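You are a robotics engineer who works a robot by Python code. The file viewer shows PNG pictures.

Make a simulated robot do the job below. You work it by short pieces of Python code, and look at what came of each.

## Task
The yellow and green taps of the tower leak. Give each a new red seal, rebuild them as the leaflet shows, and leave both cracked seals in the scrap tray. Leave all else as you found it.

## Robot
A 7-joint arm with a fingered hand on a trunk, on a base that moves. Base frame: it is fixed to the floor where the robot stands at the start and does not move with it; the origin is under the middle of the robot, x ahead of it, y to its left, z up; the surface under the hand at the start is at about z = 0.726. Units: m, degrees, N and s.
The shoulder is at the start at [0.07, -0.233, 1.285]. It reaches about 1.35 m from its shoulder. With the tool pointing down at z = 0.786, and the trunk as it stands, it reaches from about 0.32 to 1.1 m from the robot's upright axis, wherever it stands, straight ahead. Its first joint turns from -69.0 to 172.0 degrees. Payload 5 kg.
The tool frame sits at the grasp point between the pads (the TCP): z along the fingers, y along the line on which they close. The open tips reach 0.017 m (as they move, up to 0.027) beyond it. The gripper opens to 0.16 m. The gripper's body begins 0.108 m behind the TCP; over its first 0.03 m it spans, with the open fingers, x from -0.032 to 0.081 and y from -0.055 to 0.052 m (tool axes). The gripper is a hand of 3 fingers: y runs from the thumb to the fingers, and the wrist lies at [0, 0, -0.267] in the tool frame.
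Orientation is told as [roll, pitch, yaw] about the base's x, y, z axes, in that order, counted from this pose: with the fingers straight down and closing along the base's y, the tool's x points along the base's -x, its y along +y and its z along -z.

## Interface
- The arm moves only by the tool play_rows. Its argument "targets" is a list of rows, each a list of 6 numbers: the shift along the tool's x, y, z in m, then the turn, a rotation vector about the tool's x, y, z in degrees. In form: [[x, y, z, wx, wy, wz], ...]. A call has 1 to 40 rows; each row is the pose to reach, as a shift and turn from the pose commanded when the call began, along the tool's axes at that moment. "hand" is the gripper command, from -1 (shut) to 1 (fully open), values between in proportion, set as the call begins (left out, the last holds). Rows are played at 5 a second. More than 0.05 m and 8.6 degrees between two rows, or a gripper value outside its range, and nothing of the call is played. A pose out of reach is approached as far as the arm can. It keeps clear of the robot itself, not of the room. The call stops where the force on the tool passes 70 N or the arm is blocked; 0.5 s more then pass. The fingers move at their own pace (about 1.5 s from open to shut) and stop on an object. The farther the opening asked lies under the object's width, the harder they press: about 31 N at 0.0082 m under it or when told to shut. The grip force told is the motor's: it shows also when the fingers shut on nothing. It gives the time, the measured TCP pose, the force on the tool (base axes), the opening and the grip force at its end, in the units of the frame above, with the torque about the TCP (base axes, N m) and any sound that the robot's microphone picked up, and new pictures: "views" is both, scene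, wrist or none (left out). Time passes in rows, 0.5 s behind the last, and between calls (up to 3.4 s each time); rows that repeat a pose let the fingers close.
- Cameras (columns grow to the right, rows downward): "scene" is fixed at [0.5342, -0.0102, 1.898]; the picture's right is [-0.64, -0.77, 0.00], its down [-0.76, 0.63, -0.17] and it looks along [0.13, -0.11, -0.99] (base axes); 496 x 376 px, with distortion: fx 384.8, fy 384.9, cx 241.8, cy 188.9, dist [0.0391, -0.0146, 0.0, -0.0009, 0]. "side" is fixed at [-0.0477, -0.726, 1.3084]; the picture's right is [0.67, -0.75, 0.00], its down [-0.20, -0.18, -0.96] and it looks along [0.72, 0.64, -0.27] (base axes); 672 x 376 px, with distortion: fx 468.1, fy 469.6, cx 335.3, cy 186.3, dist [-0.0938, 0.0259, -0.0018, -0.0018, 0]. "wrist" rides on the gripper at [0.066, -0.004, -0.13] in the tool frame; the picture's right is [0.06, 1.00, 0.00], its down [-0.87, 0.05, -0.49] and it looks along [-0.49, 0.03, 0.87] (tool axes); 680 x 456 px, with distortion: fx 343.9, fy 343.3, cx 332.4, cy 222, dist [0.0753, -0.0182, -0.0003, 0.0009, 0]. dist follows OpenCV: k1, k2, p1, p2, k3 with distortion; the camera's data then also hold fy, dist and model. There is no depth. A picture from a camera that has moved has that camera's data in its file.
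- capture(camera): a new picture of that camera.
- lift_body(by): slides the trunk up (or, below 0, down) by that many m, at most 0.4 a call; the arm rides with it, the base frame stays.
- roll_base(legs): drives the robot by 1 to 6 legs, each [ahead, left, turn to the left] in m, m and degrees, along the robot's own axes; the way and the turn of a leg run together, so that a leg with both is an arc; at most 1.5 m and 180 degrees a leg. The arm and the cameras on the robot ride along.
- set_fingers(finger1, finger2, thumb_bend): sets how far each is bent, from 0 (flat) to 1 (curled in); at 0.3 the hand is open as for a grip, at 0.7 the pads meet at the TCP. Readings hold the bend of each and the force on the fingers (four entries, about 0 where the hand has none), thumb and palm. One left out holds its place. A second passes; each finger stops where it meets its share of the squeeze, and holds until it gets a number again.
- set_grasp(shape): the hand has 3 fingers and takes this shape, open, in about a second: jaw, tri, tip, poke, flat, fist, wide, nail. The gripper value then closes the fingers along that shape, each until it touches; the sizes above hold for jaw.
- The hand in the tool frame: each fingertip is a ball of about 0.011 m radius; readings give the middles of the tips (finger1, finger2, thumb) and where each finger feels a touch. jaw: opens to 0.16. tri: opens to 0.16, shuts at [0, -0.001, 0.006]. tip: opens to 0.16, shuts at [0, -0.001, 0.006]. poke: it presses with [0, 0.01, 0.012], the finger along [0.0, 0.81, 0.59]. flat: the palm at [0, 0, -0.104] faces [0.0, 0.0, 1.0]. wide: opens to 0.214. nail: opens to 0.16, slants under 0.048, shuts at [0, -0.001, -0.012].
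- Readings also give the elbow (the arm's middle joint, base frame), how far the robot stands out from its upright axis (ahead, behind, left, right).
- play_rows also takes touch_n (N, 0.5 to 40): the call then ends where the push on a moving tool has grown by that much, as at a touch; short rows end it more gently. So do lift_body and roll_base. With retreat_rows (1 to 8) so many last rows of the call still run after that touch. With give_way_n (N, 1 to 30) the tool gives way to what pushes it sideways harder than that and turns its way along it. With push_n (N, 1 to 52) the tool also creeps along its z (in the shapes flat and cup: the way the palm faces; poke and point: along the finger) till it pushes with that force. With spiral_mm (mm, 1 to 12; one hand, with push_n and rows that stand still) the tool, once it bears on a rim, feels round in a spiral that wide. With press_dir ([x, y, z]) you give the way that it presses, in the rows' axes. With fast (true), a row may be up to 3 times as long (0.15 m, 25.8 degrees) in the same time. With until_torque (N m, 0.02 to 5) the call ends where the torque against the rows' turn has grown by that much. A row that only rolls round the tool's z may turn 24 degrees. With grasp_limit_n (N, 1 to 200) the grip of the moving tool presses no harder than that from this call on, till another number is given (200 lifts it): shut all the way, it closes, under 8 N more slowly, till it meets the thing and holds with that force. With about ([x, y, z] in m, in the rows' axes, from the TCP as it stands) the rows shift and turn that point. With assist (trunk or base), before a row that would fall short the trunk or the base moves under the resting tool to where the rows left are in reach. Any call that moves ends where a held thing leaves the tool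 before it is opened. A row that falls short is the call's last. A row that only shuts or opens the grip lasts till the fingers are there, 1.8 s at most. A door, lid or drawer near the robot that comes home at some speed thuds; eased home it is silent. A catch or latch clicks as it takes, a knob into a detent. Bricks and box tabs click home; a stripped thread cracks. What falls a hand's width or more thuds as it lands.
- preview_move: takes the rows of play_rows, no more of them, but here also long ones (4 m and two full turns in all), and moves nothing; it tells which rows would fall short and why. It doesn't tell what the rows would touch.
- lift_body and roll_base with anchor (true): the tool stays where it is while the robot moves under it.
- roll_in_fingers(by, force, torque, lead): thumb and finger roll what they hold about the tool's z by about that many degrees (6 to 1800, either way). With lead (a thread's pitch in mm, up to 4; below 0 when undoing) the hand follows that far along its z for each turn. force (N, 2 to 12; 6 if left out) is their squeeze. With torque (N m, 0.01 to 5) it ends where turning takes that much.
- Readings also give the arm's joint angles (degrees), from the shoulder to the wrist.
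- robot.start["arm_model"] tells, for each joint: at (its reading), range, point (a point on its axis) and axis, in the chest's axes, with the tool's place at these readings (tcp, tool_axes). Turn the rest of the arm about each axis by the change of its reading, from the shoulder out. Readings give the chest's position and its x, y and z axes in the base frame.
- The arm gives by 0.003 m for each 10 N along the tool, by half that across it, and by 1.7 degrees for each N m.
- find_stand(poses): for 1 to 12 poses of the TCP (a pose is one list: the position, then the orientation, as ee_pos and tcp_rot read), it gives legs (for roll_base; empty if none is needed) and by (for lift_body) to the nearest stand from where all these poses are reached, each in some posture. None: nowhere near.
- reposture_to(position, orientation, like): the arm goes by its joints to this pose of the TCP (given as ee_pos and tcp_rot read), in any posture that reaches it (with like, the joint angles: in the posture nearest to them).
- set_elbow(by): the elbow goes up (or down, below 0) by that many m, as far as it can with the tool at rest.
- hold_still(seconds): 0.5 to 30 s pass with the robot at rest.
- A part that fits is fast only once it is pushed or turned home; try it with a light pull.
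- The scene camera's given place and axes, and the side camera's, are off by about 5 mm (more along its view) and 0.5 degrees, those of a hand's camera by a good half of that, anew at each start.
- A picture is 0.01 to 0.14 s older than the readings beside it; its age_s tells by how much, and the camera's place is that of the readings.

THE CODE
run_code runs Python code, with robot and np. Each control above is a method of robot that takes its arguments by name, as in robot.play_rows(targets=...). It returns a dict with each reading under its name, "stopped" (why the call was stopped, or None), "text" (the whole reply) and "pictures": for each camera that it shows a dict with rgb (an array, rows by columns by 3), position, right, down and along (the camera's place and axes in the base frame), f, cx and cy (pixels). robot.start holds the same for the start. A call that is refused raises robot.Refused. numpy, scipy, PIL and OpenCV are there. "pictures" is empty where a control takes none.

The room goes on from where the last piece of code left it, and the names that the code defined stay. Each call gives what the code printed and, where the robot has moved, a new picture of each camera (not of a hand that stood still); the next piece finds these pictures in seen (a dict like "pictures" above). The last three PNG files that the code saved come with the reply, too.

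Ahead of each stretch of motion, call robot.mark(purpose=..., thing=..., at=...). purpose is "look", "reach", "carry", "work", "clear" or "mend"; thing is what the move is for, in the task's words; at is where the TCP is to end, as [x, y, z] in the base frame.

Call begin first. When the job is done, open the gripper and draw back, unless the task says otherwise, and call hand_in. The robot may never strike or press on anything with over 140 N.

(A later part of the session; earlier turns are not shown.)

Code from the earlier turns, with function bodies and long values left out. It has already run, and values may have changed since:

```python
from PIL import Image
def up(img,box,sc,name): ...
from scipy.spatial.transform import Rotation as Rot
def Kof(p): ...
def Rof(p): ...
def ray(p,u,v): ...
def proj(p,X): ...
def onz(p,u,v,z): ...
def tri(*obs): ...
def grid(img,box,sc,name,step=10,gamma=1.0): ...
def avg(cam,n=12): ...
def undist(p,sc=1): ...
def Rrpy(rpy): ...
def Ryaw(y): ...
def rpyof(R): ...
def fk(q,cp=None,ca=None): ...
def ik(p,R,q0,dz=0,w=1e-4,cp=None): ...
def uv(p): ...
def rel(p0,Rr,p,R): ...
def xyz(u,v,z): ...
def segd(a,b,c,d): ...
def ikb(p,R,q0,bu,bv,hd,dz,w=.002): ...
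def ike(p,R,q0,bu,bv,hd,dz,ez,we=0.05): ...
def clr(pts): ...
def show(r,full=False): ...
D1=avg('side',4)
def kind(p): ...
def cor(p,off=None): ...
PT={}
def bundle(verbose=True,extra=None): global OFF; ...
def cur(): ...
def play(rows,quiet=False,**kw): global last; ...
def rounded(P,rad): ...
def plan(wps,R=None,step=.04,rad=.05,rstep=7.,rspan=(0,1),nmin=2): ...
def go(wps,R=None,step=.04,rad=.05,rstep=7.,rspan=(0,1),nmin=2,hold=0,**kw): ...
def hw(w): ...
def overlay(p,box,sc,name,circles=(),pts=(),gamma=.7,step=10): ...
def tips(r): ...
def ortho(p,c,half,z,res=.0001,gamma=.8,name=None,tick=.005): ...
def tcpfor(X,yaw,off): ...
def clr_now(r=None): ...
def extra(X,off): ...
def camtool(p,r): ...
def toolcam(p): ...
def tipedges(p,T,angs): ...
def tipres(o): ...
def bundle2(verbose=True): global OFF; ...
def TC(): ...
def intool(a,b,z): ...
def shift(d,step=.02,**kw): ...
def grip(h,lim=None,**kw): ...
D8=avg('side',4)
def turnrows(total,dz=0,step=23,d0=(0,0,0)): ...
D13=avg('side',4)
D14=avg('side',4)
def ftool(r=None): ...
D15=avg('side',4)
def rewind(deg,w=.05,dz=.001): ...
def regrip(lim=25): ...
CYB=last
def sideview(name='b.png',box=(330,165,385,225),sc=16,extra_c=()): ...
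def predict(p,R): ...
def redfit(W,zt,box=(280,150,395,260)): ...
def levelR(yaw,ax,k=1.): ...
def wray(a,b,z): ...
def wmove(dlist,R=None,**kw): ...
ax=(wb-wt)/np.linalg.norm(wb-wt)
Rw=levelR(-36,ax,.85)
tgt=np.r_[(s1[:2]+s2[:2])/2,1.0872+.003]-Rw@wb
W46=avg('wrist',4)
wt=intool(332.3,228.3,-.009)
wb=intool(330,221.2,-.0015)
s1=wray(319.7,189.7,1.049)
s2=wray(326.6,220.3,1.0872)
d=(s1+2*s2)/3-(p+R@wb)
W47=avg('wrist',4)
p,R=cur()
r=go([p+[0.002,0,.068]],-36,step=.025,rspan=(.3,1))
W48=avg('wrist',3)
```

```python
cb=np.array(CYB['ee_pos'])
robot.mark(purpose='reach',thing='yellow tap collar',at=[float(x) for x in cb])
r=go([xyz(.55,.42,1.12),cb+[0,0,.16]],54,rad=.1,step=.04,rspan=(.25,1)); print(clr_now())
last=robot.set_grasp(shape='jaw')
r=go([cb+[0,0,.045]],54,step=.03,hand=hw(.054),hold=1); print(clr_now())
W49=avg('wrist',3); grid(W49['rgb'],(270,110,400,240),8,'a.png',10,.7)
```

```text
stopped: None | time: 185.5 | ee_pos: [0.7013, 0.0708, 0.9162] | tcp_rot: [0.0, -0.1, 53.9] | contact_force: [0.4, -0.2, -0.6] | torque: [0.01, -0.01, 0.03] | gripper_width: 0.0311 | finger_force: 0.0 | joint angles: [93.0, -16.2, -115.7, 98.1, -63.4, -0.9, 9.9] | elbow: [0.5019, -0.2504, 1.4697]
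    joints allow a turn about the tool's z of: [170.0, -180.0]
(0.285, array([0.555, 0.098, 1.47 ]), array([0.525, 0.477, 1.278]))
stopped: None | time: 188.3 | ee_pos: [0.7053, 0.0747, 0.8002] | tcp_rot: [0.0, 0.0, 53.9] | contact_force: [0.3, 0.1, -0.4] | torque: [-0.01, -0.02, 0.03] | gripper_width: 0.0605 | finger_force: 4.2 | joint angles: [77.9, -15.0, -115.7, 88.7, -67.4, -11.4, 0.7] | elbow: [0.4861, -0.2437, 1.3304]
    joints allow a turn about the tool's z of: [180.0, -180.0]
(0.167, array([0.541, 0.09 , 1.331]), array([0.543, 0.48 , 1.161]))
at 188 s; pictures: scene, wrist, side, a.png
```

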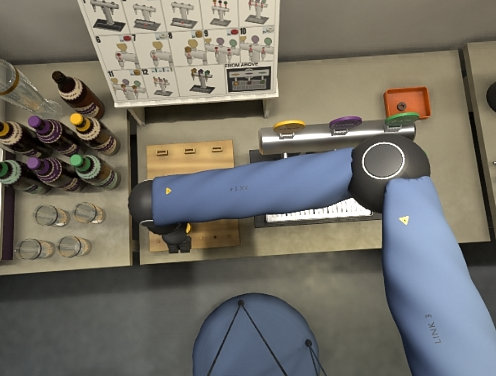

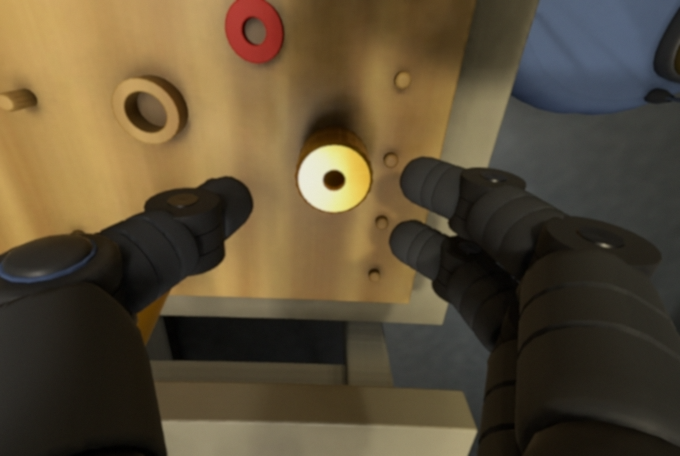

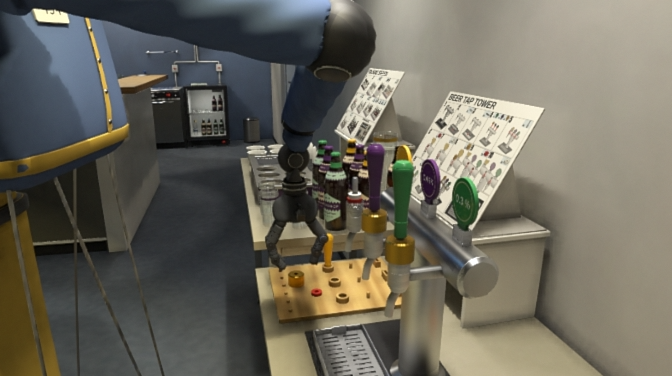

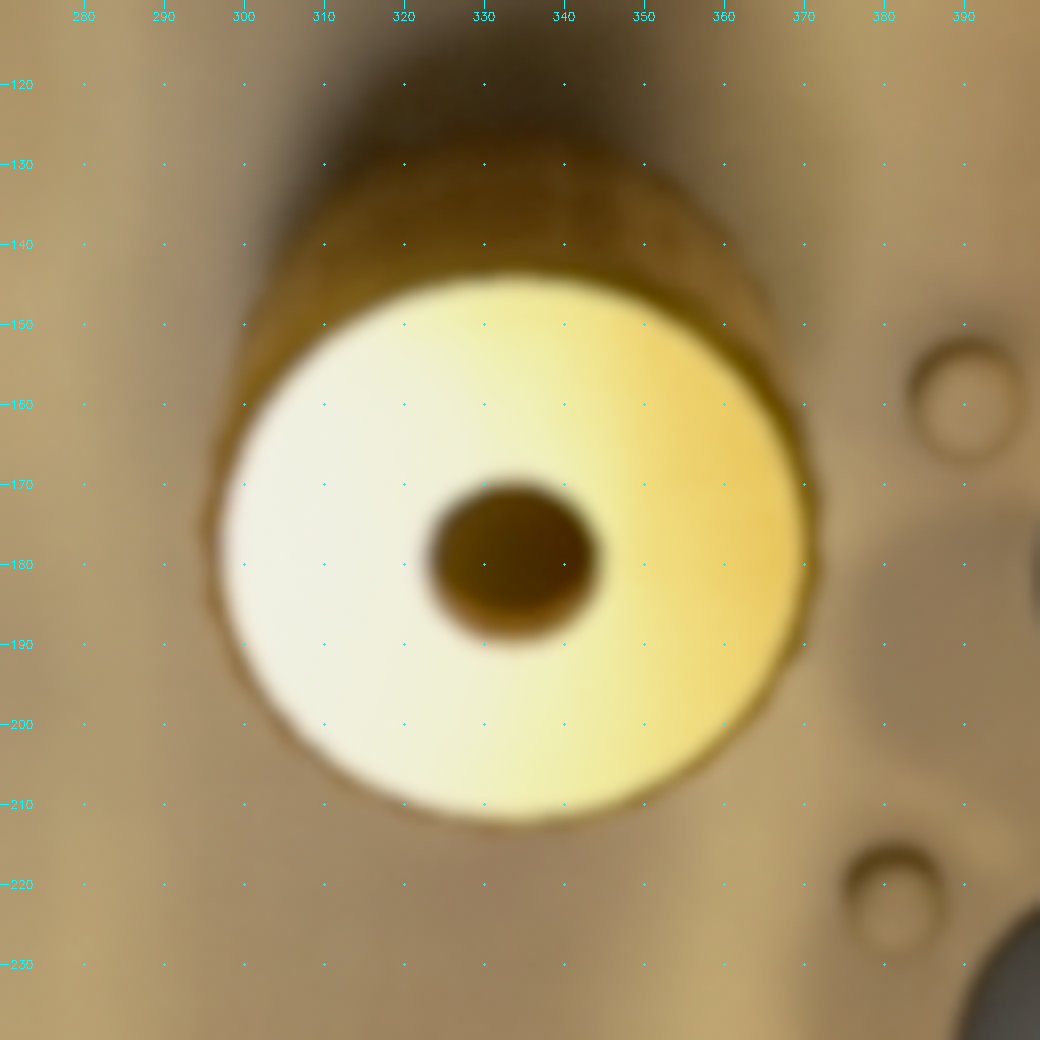

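```python
p,R=cur(); c=intool(333.7,179.7,p[2]-.7628); print(c)
dx,dy=c[0],c[1]-.0015; dz=p[2]-.758
r=play([[dx*.7,dy*.7,dz*.25,0,0,0],[dx,dy,dz*.65,0,0,0],[dx,dy,dz*.92,0,0,0],[dx,dy,dz,0,0,0]],hand=hw(.048),grasp_limit_n=20)
r=grip(-1,20)
W50=avg('wrist',3); grid(W50['rgb'],(270,140,400,280),8,'a.png',10,.7)
```

```text
[0.0003 0.0008 0.0374]
stopped: None | time: 189.7 | ee_pos: [0.7047, 0.0742, 0.757] | tcp_rot: [0.0, 0.0, 53.9] | contact_force: [1.6, 0.7, 0.3] | torque: [-0.01, 0.03, -0.05] | gripper_width: 0.048 | finger_force: 0.1 | joint angles: [74.8, -15.5, -118.1, 85.0, -65.1, -12.7, -2.1] | elbow: [0.4839, -0.2368, 1.3022]
    joints allow a turn about the tool's z of: [180.0, -180.0]
stopped: None | time: 191.1 | ee_pos: [0.7049, 0.0741, 0.757] | tcp_rot: [0.0, 0.0, 53.9] | contact_force: [0.2, -0.8, -0.7] | torque: [0.0, 0.01, 0.0] | gripper_width: 0.0312 | finger_force: 19.9 | joint angles: [74.8, -15.5, -118.1, 85.1, -65.0, -12.8, -2.1] | elbow: [0.4839, -0.2368, 1.3022]
    mean force: [0.01, 0.15, 0.16] / touch: [[0.0105, 0.0189, 0.0053], [-0.0113, 0.019, 0.0059], [-0.0006, -0.017, 0.0045]] / joints allow a turn about the tool's z of: [180.0, -180.0]
    [9.1, 8.5, 0.1, 0.1, 17.9, 0.0] [[0.0156, 0.0263, 0.0062], [-0.0149, 0.0269, 0.0064], [0.0002, -0.0266, 0.0037]]
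at 191 s; pictures: scene, wrist, side, a.png
```

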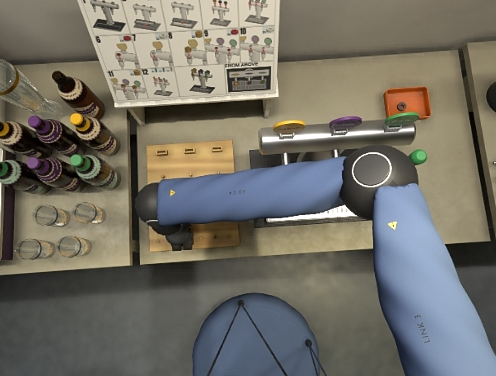

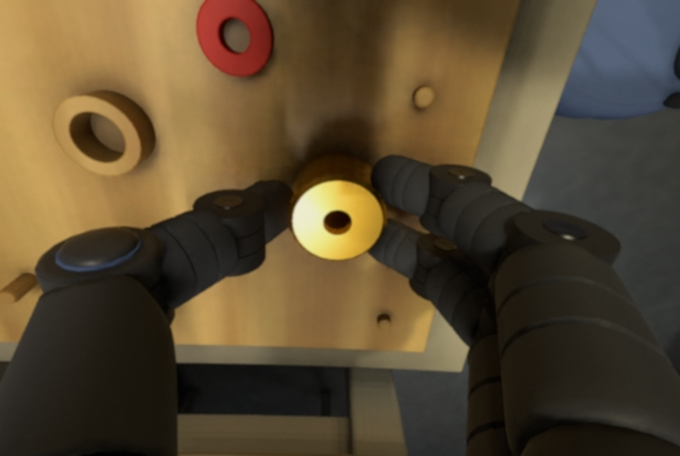

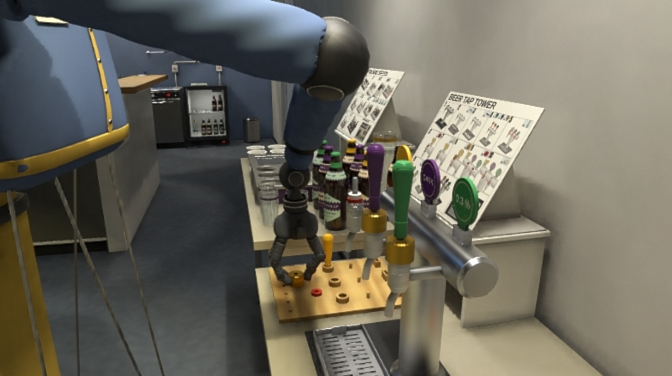

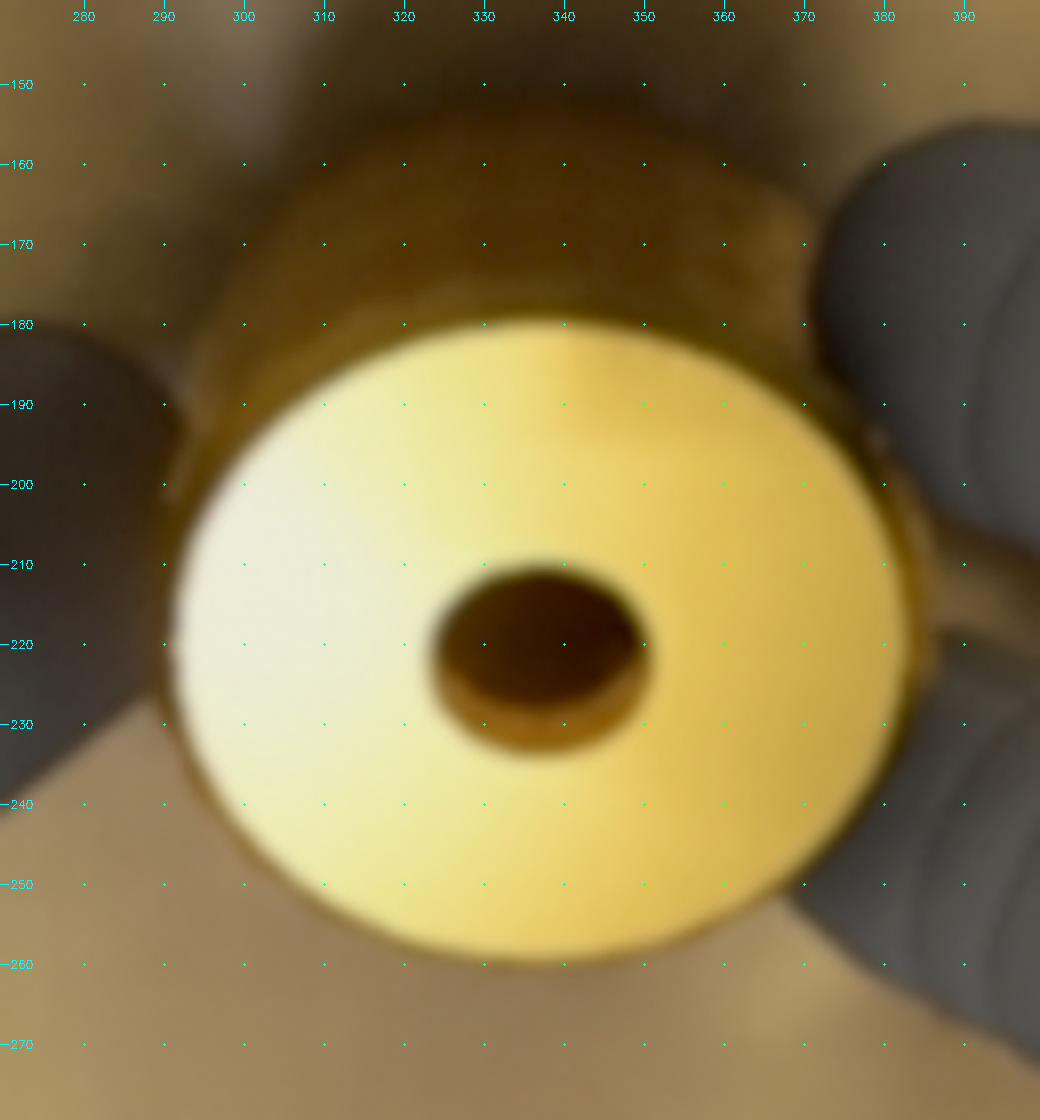

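```python
co=intool(337.2,222,-.006); print(co)
p,R=cur(); YS=np.array([0.6005,-0.2005,1.0872])
t=tcpfor([YS[0],YS[1],1.096],215,[co[0],co[1],0])
robot.mark(purpose='carry',thing='yellow tap collar',at=[float(t[0]),float(t[1]),1.058])
r=go([p+[0,0,.2],xyz(.575,.39,1.15),t+[0,0,.054],t],215,rad=[.09,.09,.03],step=.04,rstep=8.3,rspan=(.1,.93)); print(clr_now(),r['finger forces'])
W51=avg('wrist',4); overlay(W51,(270,120,400,280),7,'a.png',[],[YS,YS-[0,0,.045]],gamma=.7)
D51=sideview(box=(330,155,385,225),sc=14)
```

```text
[-0.0002  0.002  -0.006 ]
stopped: None | time: 197.4 | ee_pos: [0.6018, -0.1996, 1.0968] | tcp_rot: [0.0, -0.3, -144.9] | contact_force: [-0.7, -0.4, -1.0] | torque: [0.01, 0.0, 0.05] | gripper_width: 0.0311 | finger_force: 20.0 | joint angles: [113.0, 11.2, -118.0, 114.3, -60.4, 11.4, -164.2] | elbow: [0.2941, -0.4124, 1.6596]
    touch: [[0.0115, 0.0192, 0.0058], [-0.0105, 0.0198, 0.0057], [-0.0005, -0.0163, 0.0052]] / joints allow a turn about the tool's z of: [340.0, -10.0]
(0.318, array([ 0.483, -0.16 ,  1.661]), array([0.581, 0.202, 1.459])) [9.7, 9.2, 0.0, 0.1, 17.8, 0.0]
at 197 s; pictures: scene, wrist, side, a.png, b.png
```

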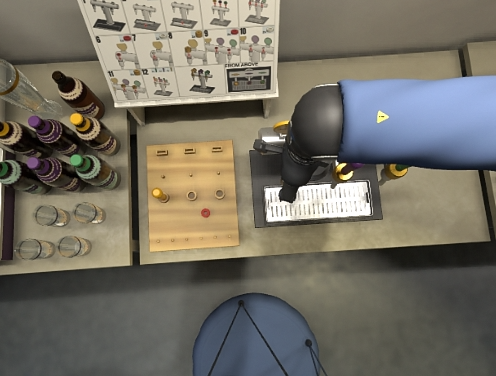

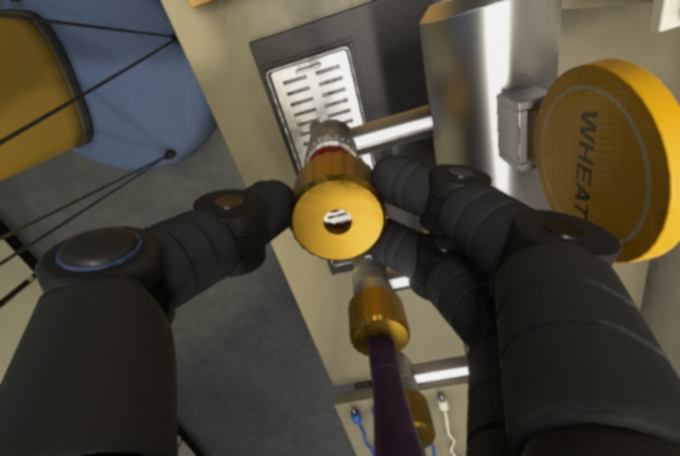

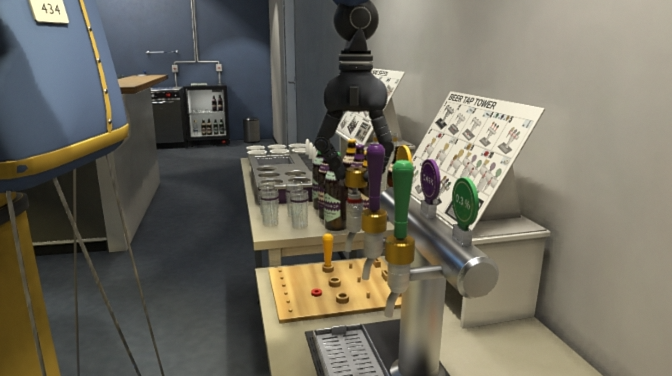

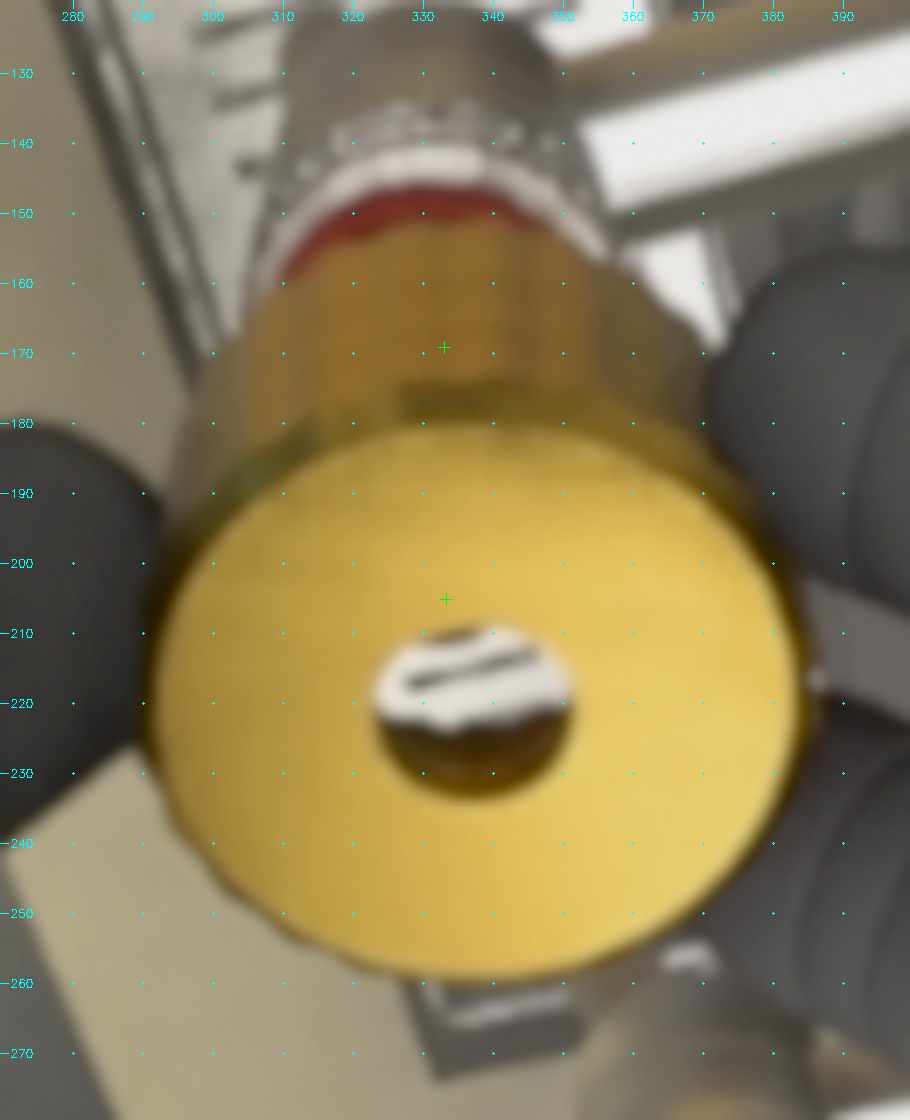

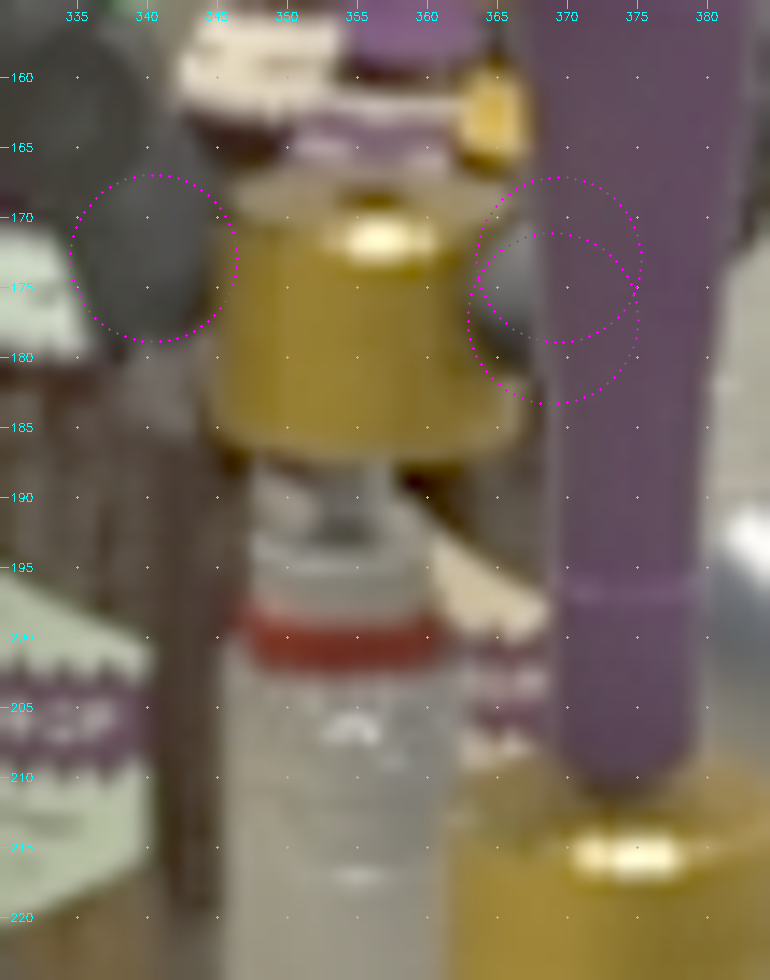

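```python
p,R=cur()
co=intool(337.4,221.4,-.006); st=intool(333.3,202.5,p[2]-1.0872); bd=intool(331.8,167,p[2]-1.042); print(co,st,bd)
d=(st+bd)/2-co; print(d)
r=play([[d[0],d[1],z,0,0,0] for z in (.003,.007,.011,.015,.019,.023,.027,.031,.035,.038,.041,.044)],touch_n=3); print(r['finger forces'])
W52=avg('wrist',4); overlay(W52,(270,120,400,290),6,'a.png',[],[],gamma=.7)
D52=sideview(box=(330,165,385,225),sc=14)
```

```text
[ 0.0001  0.002  -0.006 ] [0.0009 0.0004 0.0096] [ 0.0007 -0.0002  0.0548]
[ 0.0007 -0.0019  0.0382]
stopped: stopped in row 11: the force on the tool changed by as much as was asked; the commanded pose now lies on the row's line, as far along as the tool got | time: 200.2 | ee_pos: [0.6003, -0.1977, 1.0606] | tcp_rot: [-0.1, 0.0, -145.0] | contact_force: [-1.5, -2.4, -3.2] | torque: [-0.01, 0.02, -0.03] | gripper_width: 0.0312 | finger_force: 20.2 | joint angles: [110.4, 10.5, -120.0, 113.8, -58.6, 8.1, -164.3] | elbow: [0.3043, -0.4158, 1.6391]
    touch: [[0.0112, 0.0183, 0.0057], [-0.0111, 0.0199, 0.0064], [-0.0001, -0.0168, 0.0047]] / joints allow a turn about the tool's z of: [340.0, -10.0]
[10.1, 11.3, 0.0, 0.1, 18.2, 0.0]
at 200 s; pictures: scene, wrist, side, a.png, b.png
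```

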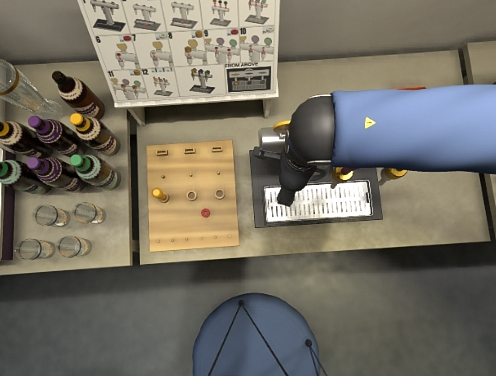

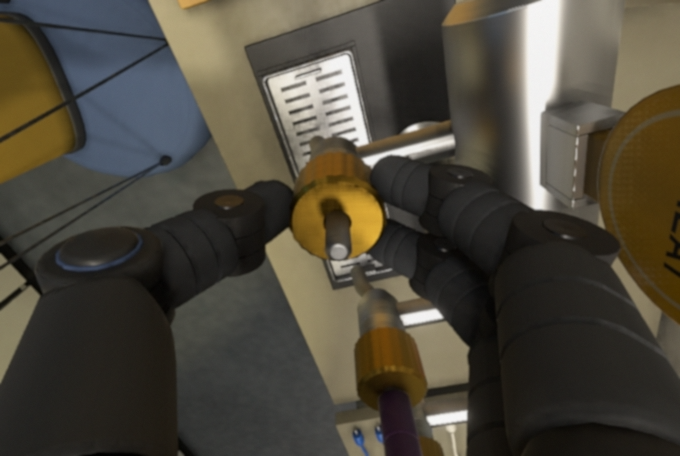

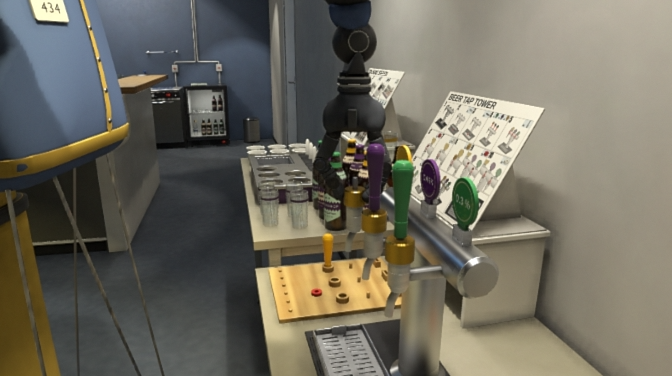

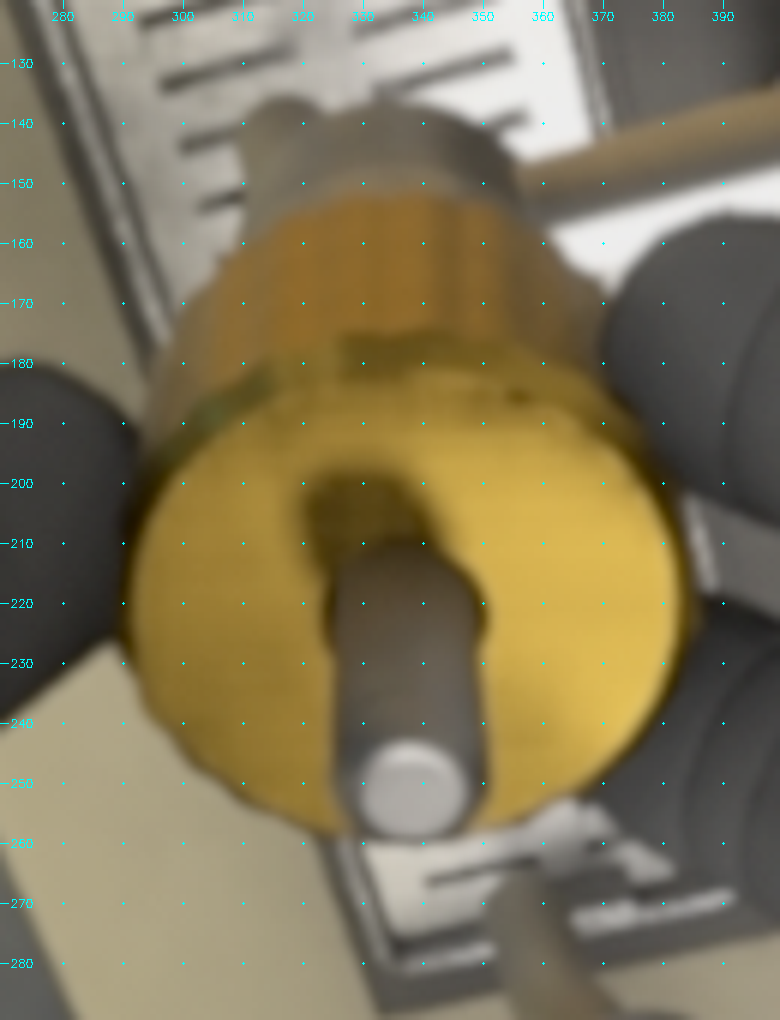

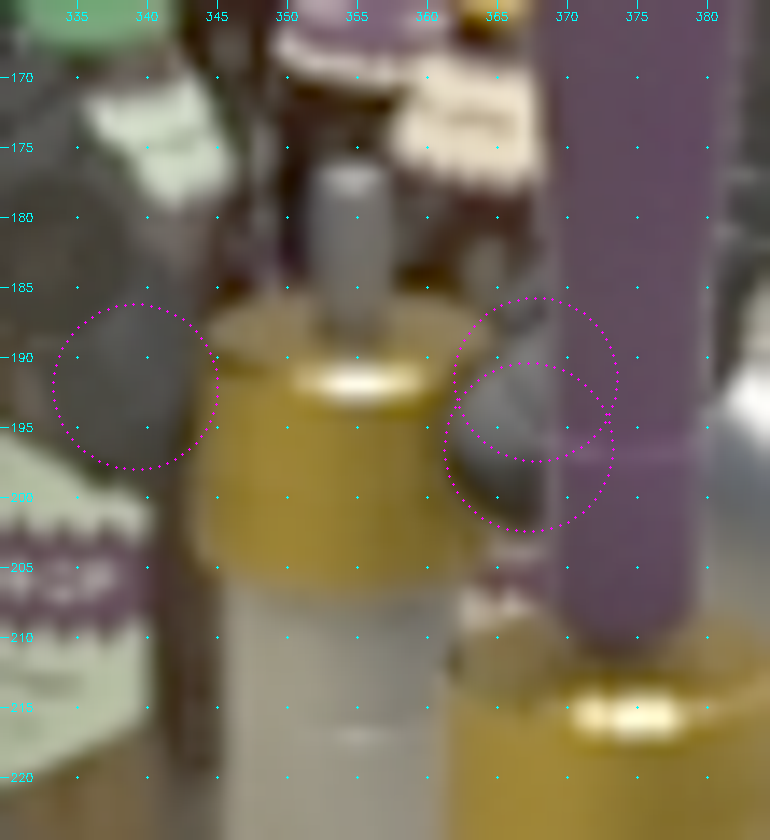

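```python
robot.mark(purpose='work',thing='yellow tap collar',at=[0.6,-0.2,1.054])
f=ftool(); print(f)
AB=[0,0.0018,0]
rows=turnrows(322,dz=.0014,d0=(f[0]*.00012,f[1]*.00012,.0018))
r=play(rows+[rows[-1]]*2,about=AB,until_torque=.5,grasp_limit_n=25); print(r['finger forces'])
def hl(D,box=(350,186,360,199)):
    a=D['rgb'][box[1]:box[3],box[0]:box[2]].astype(float); w=np.clip(a[...,2]-a[...,2].max()*.6,0,None); ys,xs=np.mgrid[box[1]:box[3],box[0]:box[2]]
    return round((w*ys).sum()/w.sum(),2)
def edge(D,x=(352,357),y=(200,214)):
    a=D['rgb'][y[0]:y[1],x[0]:x[1]].astype(float).mean(1); s_=(a[:,0]-a[:,2])/a[:,0]; s_=(s_-s_[-2:].mean())/(s_[:2].mean()-s_[-2:].mean()); return round(y[0]-.5+np.clip(s_,0,1.05).sum(),2)
D53=avg('side',6)
print([edge(D) for D in (D1,D8,D13,D14,D15,D52,D53)])
```

```text
[-2.6053  1.1112  3.1981]
stopped: None | time: 203.9 | ee_pos: [0.599, -0.1983, 1.0583] | tcp_rot: [-0.1, -0.2, -107.0] | contact_force: [-3.8, -3.4, 1.6] | torque: [-0.01, 0.01, -0.01] | gripper_width: 0.0307 | finger_force: 25.8 | joint angles: [101.6, 14.2, -109.1, 112.6, -71.1, 4.2, 154.6] | elbow: [0.2901, -0.4475, 1.5596]
    mean force: [-3.19, -4.48, 0.95] / touch: [[0.0103, 0.0185, 0.0064], [-0.0109, 0.0197, 0.0062], [-0.0002, -0.0189, 0.0051]] / joints allow a turn about the tool's z of: [20.0, -340.0]
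[13.0, 13.8, 0.0, 0.0, 25.1, 0.0]
[np.float64(209.36), np.float64(209.42), np.float64(208.81), np.float64(208.2), np.float64(207.33), np.float64(207.17), np.float64(207.53)]
at 204 s; pictures: scene, wrist, side
```

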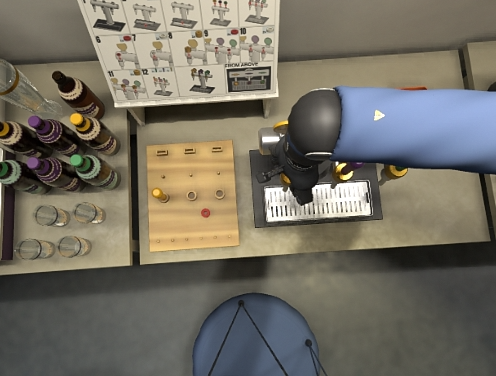

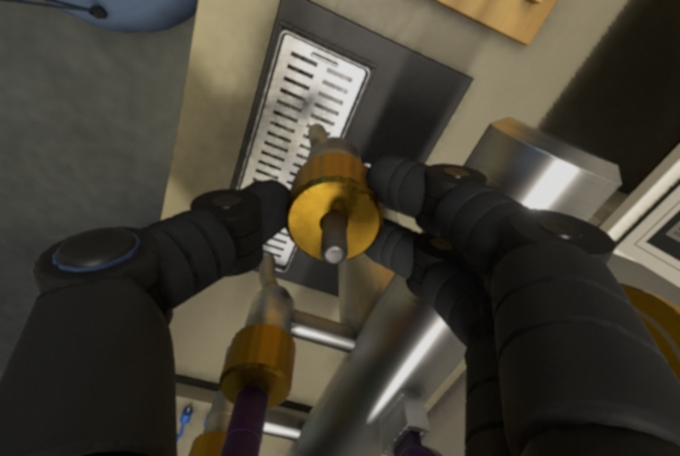

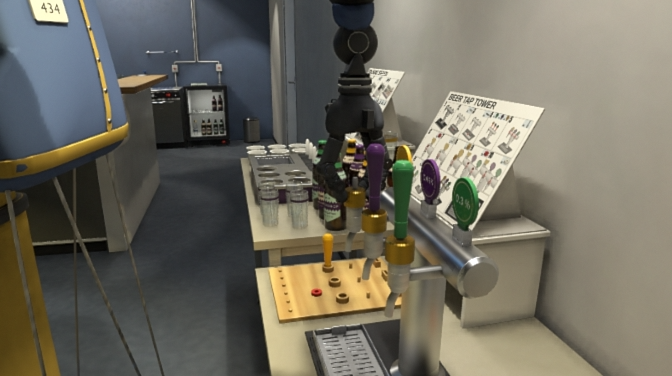

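```python
def screw_stroke(deg=325,lim=25,tq=.5,push=.0008,w=.05):
    f=ftool()
    play([[f[0]*.00015,f[1]*.00015,0,0,0,0]],hand=hw(w),quiet=True)
    play(turnrows(-deg),about=AB,quiet=True)
    play([[0]*6],hand=-1,grasp_limit_n=lim,quiet=True); show(last)
    f=ftool()
    rows=turnrows(deg,dz=.0015*deg/360,d0=(f[0]*.00012,f[1]*.00012,push))
    r=play(rows+[rows[-1]]*2,about=AB,until_torque=tq); print(r['finger forces']); return r
r=screw_stroke(325)
D54=avg('side',6); print(edge(D54))
```

```text
stopped: None | time: 210.6 | ee_pos: [0.6008, -0.197, 1.0567] | tcp_rot: [0.2, 0.0, -142.1] | contact_force: [-0.8, -0.2, 0.0] | torque: [0.0, -0.03, 0.04] | gripper_width: 0.0316 | finger_force: 16.9 | joint angles: [122.8, 0.8, -136.8, 115.1, -36.8, 13.1, -161.2] | elbow: [0.3451, -0.3278, 1.7415]
    mean force: [-0.16, -0.03, 0.02] / touch: [[0.0107, 0.0181, 0.0063], [-0.0113, 0.02, 0.0055], [0.0015, -0.0179, 0.0053]] / joints allow a turn about the tool's z of: [340.0, -10.0]
stopped: None | time: 214.3 | ee_pos: [0.5991, -0.1986, 1.0558] | tcp_rot: [-0.1, -0.1, -106.8] | contact_force: [-1.4, 3.5, -0.2] | torque: [-0.01, 0.0, 0.04] | gripper_width: 0.0314 | finger_force: 24.8 | joint angles: [101.9, 14.1, -109.8, 112.7, -70.3, 4.2, 154.6] | elbow: [0.2921, -0.4504, 1.5608]
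    mean force: [-0.66, 2.86, 0.44] / touch: [[0.0109, 0.0181, 0.0059], [-0.0124, 0.0203, 0.0063], [0.001, -0.0173, 0.0036]] / joints allow a turn about the tool's z of: [20.0, -340.0]
[13.5, 12.3, 0.0, 0.0, 24.5, 0.0]
208.48
at 214 s; pictures: scene, wrist, side
```

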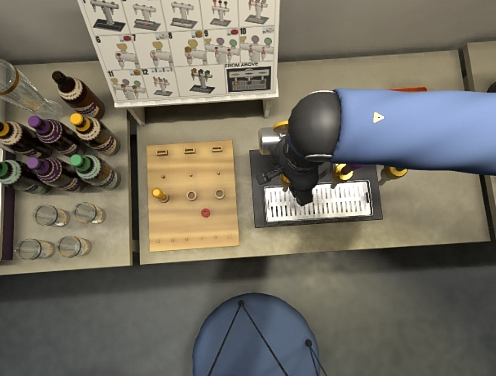

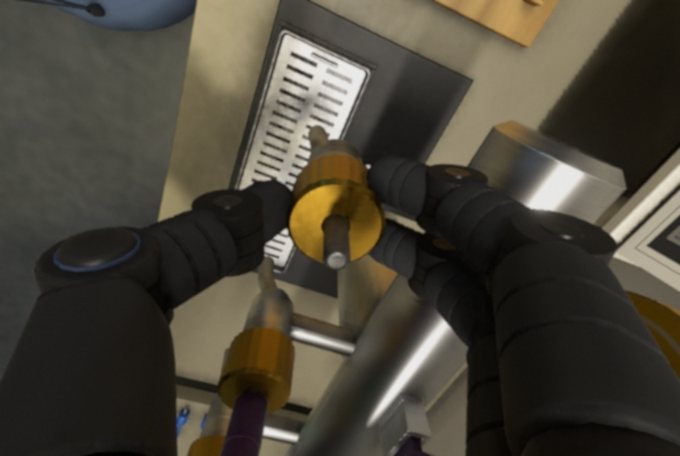

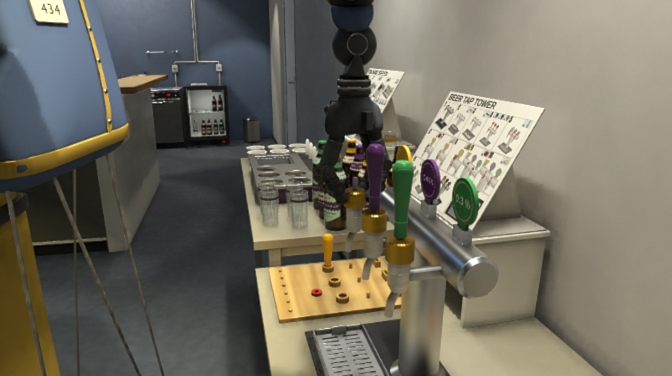

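```python
r=screw_stroke(325,tq=.35)
D55=avg('side',6); print(edge(D55))
```

```text
stopped: None | time: 220.7 | ee_pos: [0.6006, -0.1972, 1.0541] | tcp_rot: [0.2, 0.0, -141.6] | contact_force: [0.4, 0.4, -0.6] | torque: [0.0, -0.05, 0.03] | gripper_width: 0.0328 | finger_force: 22.9 | joint angles: [123.7, -0.5, -138.5, 115.2, -34.5, 13.2, -160.7] | elbow: [0.351, -0.317, 1.7493]
    mean force: [-0.04, -0.29, 0.16] / touch: [[0.0106, 0.0195, 0.0064], [-0.0123, 0.0215, 0.0055], [0.0009, -0.016, 0.0044]] / joints allow a turn about the tool's z of: [340.0, -10.0]
stopped: None | time: 224.5 | ee_pos: [0.599, -0.1988, 1.0534] | tcp_rot: [0.2, -0.1, -106.9] | contact_force: [-1.9, -1.0, -0.3] | torque: [0.0, 0.04, 0.01] | gripper_width: 0.032 | finger_force: 25.4 | joint angles: [100.8, 14.4, -108.9, 112.8, -71.3, 3.1, 154.5] | elbow: [0.2881, -0.4517, 1.5531]
    mean force: [-2.56, -1.03, 0.05] / touch: [[0.0116, 0.0185, 0.0066], [-0.0116, 0.0202, 0.0066], [0.0017, -0.0177, 0.0044]] / joints allow a turn about the tool's z of: [20.0, -340.0]
[11.1, 13.0, 0.0, 0.1, 24.1, 0.0]
209.24
at 225 s; pictures: scene, wrist, side
```

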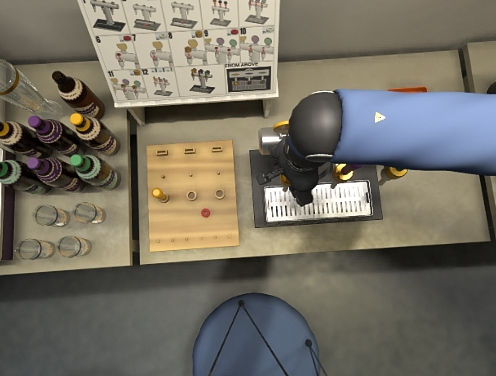

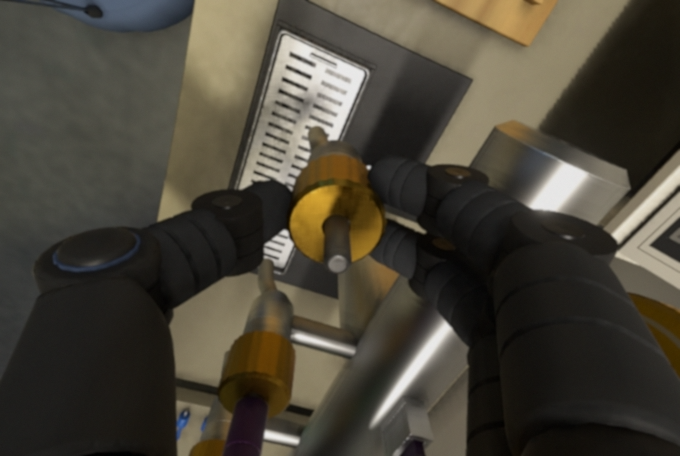

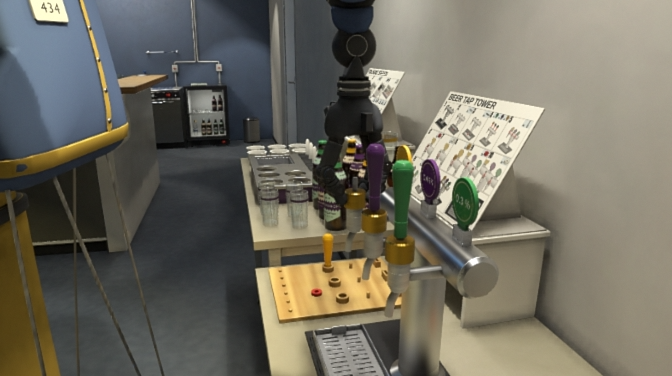

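```python
f=ftool()
play([[f[0]*.00015,f[1]*.00015,0,0,0,0]],hand=hw(.05),quiet=True)
play(turnrows(-180),about=AB,quiet=True)
play([[0]*6]*2,hand=-1,grasp_limit_n=30,quiet=True); show(last)
y0=last['tcp_rot'][2]
angs=[6,16,28,40,52,62,70]+list(range(77,180,7))
r=play([[0,0,.0005+.0015*a/360,0,0,a] for a in angs],about=AB,until_torque=.35); print(r['finger forces'],y0-r['tcp_rot'][2])
D56=avg('side',6); print(edge(D56))
```

```text
stopped: None | time: 229.6 | ee_pos: [0.6032, -0.2005, 1.0535] | tcp_rot: [-0.1, 0.1, 73.2] | contact_force: [1.7, 0.2, 0.0] | torque: [0.01, 0.01, 0.03] | gripper_width: 0.0322 | finger_force: 21.0 | joint angles: [113.3, 8.2, -124.9, 113.6, -53.0, 9.3, -21.5] | elbow: [0.3149, -0.4, 1.6614]
    mean force: [0.4, -0.19, -0.02] / touch: [[0.0103, 0.0194, 0.0055], [-0.0119, 0.0173, 0.0058], [0.0004, -0.0178, 0.0037]] / joints allow a turn about the tool's z of: [200.0, -160.0]
stopped: stopped in row 22: the torque grew by the amount asked; the commanded pose is now the measured one | time: 235.2 | ee_pos: [0.5995, -0.2002, 1.0526] | tcp_rot: [0.4, 0.0, -92.0] | contact_force: [1.3, -0.9, 0.7] | torque: [0.03, 0.02, 0.18] | gripper_width: 0.0313 | finger_force: 29.6 | joint angles: [101.6, 14.6, -110.0, 112.9, -69.9, 3.3, 139.5] | elbow: [0.286, -0.4531, 1.5616]
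    touch: [[0.0111, 0.0201, 0.0061], [-0.0125, 0.0181, 0.0062], [0.0009, -0.018, 0.0036]] / joints allow a turn about the tool's z of: [30.0, -320.0]
[16.1, 15.4, 0.0, 0.0, 28.3, 0.0] 165.2
209.41
at 235 s; pictures: scene, wrist, side
```

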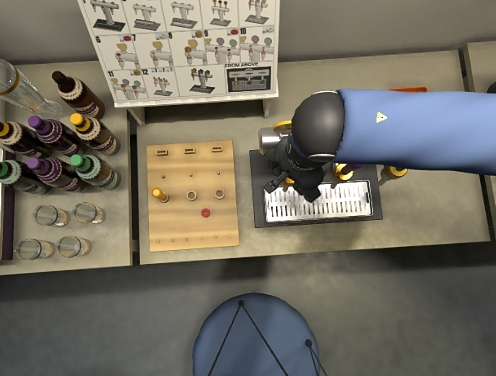

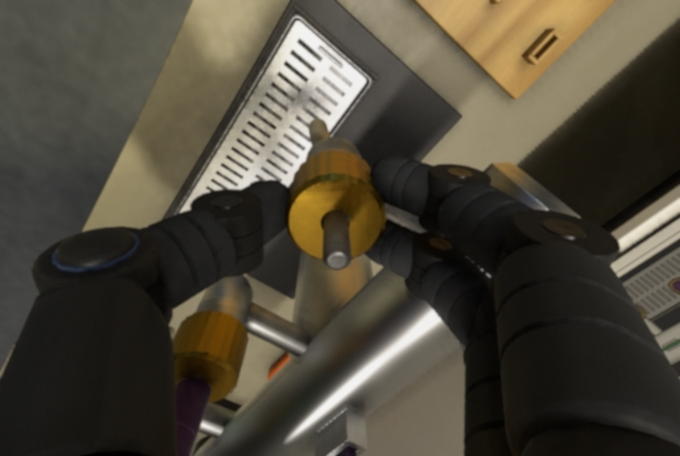

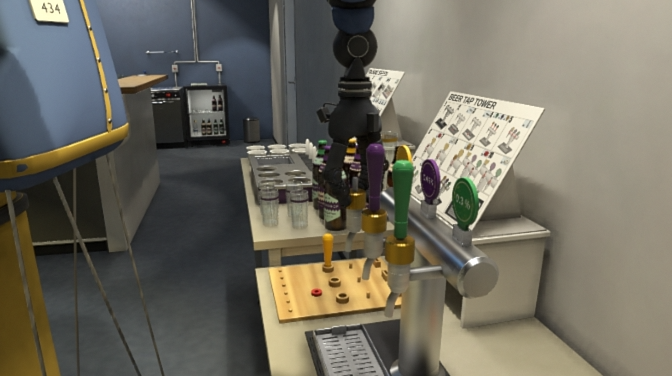

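```python
y0=last['tcp_rot'][2]; Wa=avg('wrist',3)
r=play([[0,0,0,0,0,a] for a in range(2,24,2)],about=AB,until_torque=.45); print(r['finger forces'],y0-r['tcp_rot'][2])
D57=avg('side',6); print(edge(D57)); Wb=avg('wrist',3)
a=np.hstack([Wa['rgb'][130:280,270:400],Wb['rgb'][130:280,270:400]]); Image.fromarray((255*(a/255.)**.7).astype(np.uint8)).resize((1300,750),Image.BICUBIC).save('a.png')
```

```text
stopped: None | time: 239.1 | ee_pos: [0.5987, -0.2006, 1.0528] | tcp_rot: [0.1, 0.2, -113.4] | contact_force: [-2.3, -2.7, 1.2] | torque: [0.0, -0.01, 0.54] | gripper_width: 0.0317 | finger_force: 30.2 | joint angles: [100.2, 14.9, -108.2, 112.7, -71.8, 2.8, 160.4] | elbow: [0.2841, -0.4578, 1.5467]
    touch: [[0.0112, 0.0202, 0.0061], [-0.0107, 0.0187, 0.0059], [0.0001, -0.0183, 0.0043]] / joints allow a turn about the tool's z of: [10.0, -340.0]
[20.1, 14.8, 0.0, 0.0, 31.7, 0.0] 21.400000000000006
209.46
at 239 s; pictures: scene, wrist, side, a.png
```

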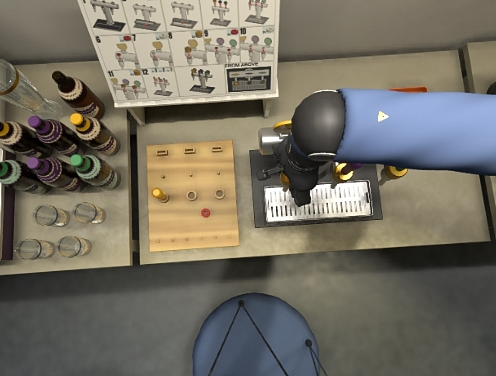

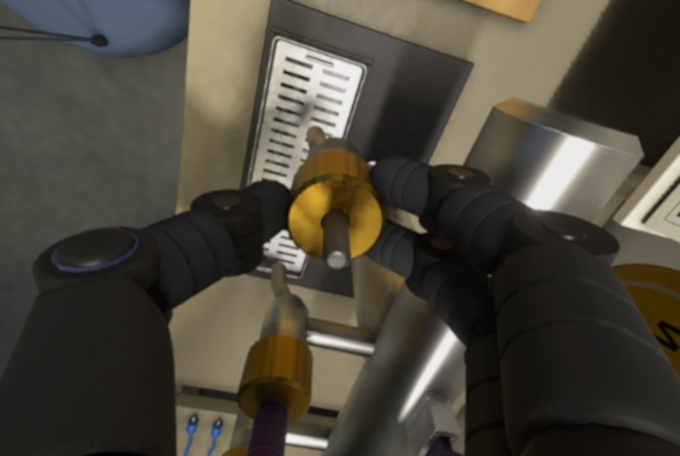

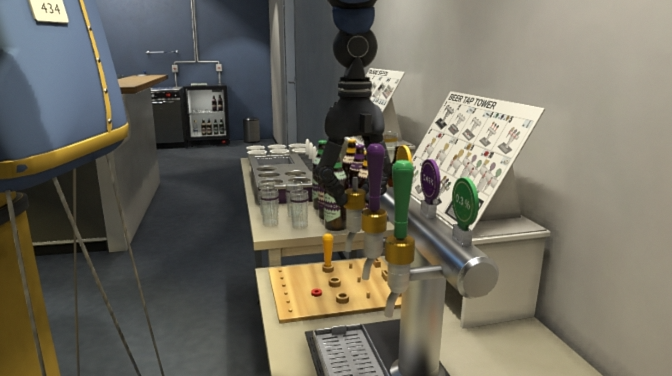

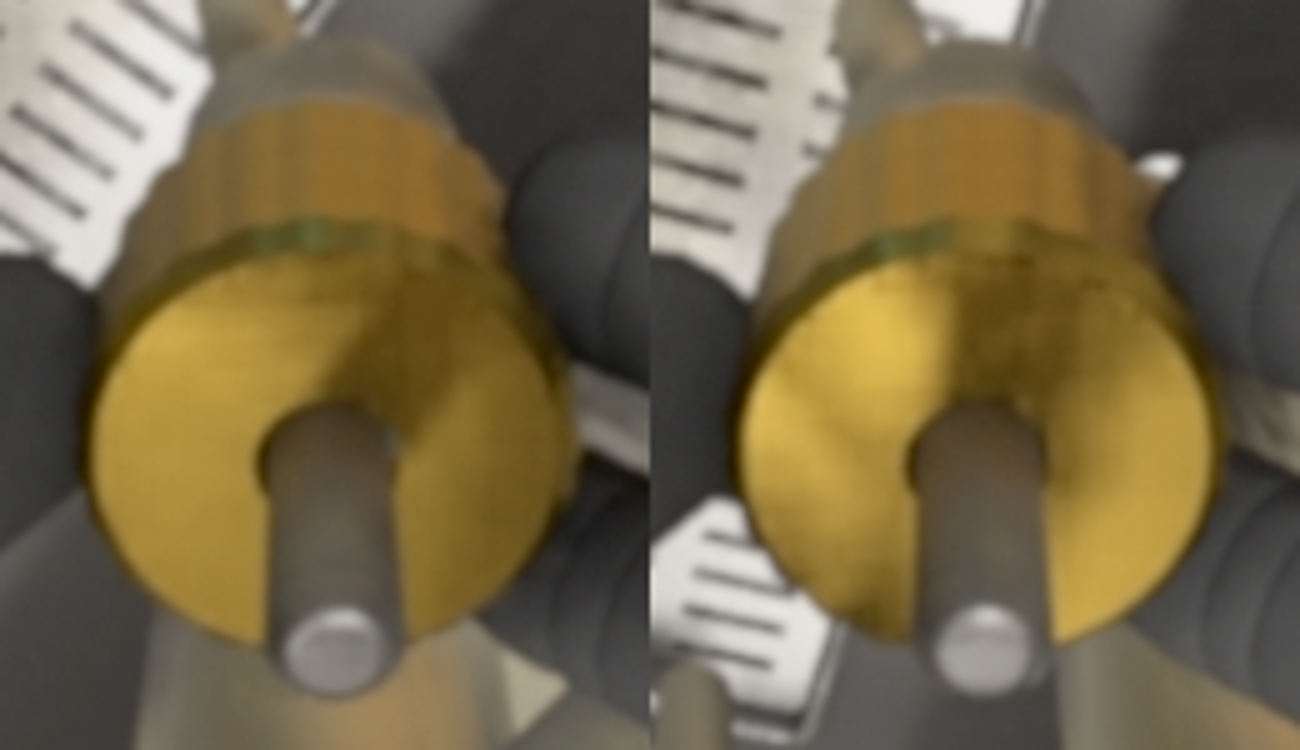

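```python
robot.mark(purpose='clear',thing='yellow tap collar',at=[0.599,-0.2,1.12])
r=play([[0,0,0,0,0,-1]],hand=hw(.052),quiet=True)
p,R=cur(); G=(PT['Gtop']+PT['Gcol'])/2; print(G)
t=tcpfor([G[0],G[1],1.19],-36,[0,.003,0])
robot.mark(purpose='reach',thing='green tap handle',at=[float(t[0]),float(t[1]),1.143])
r=go([[p[0],p[1],1.232],[t[0],t[1],1.232],t],-36,rad=[.05,.03],step=.04,rspan=(.25,.9)); print(clr_now())
W58=avg('wrist',4); overlay(W58,(260,80,400,240),7,'a.png',[(np.r_[G[:2],1.169],.0095),(np.r_[G[:2],1.061],.019)],[],gamma=.7)
D58=avg('side',6); print(edge(D58))
```

```text
[ 0.4602 -0.3969  1.1151]
stopped: None | time: 244.3 | ee_pos: [0.4573, -0.3975, 1.1899] | tcp_rot: [-0.2, 0.2, -36.3] | contact_force: [0.2, -0.7, -0.6] | torque: [0.01, -0.03, -0.01] | gripper_width: 0.0524 | finger_force: 0.0 | joint angles: [121.3, 35.0, -121.2, 116.8, -68.3, 17.0, 64.6] | elbow: [0.0602, -0.4769, 1.6917]
    joints allow a turn about the tool's z of: [110.0, -240.0]
(0.38, array([ 0.332, -0.352,  1.691]), array([ 0.576, -0.033,  1.549]))
209.35
at 244 s; pictures: scene, wrist, side, a.png
```

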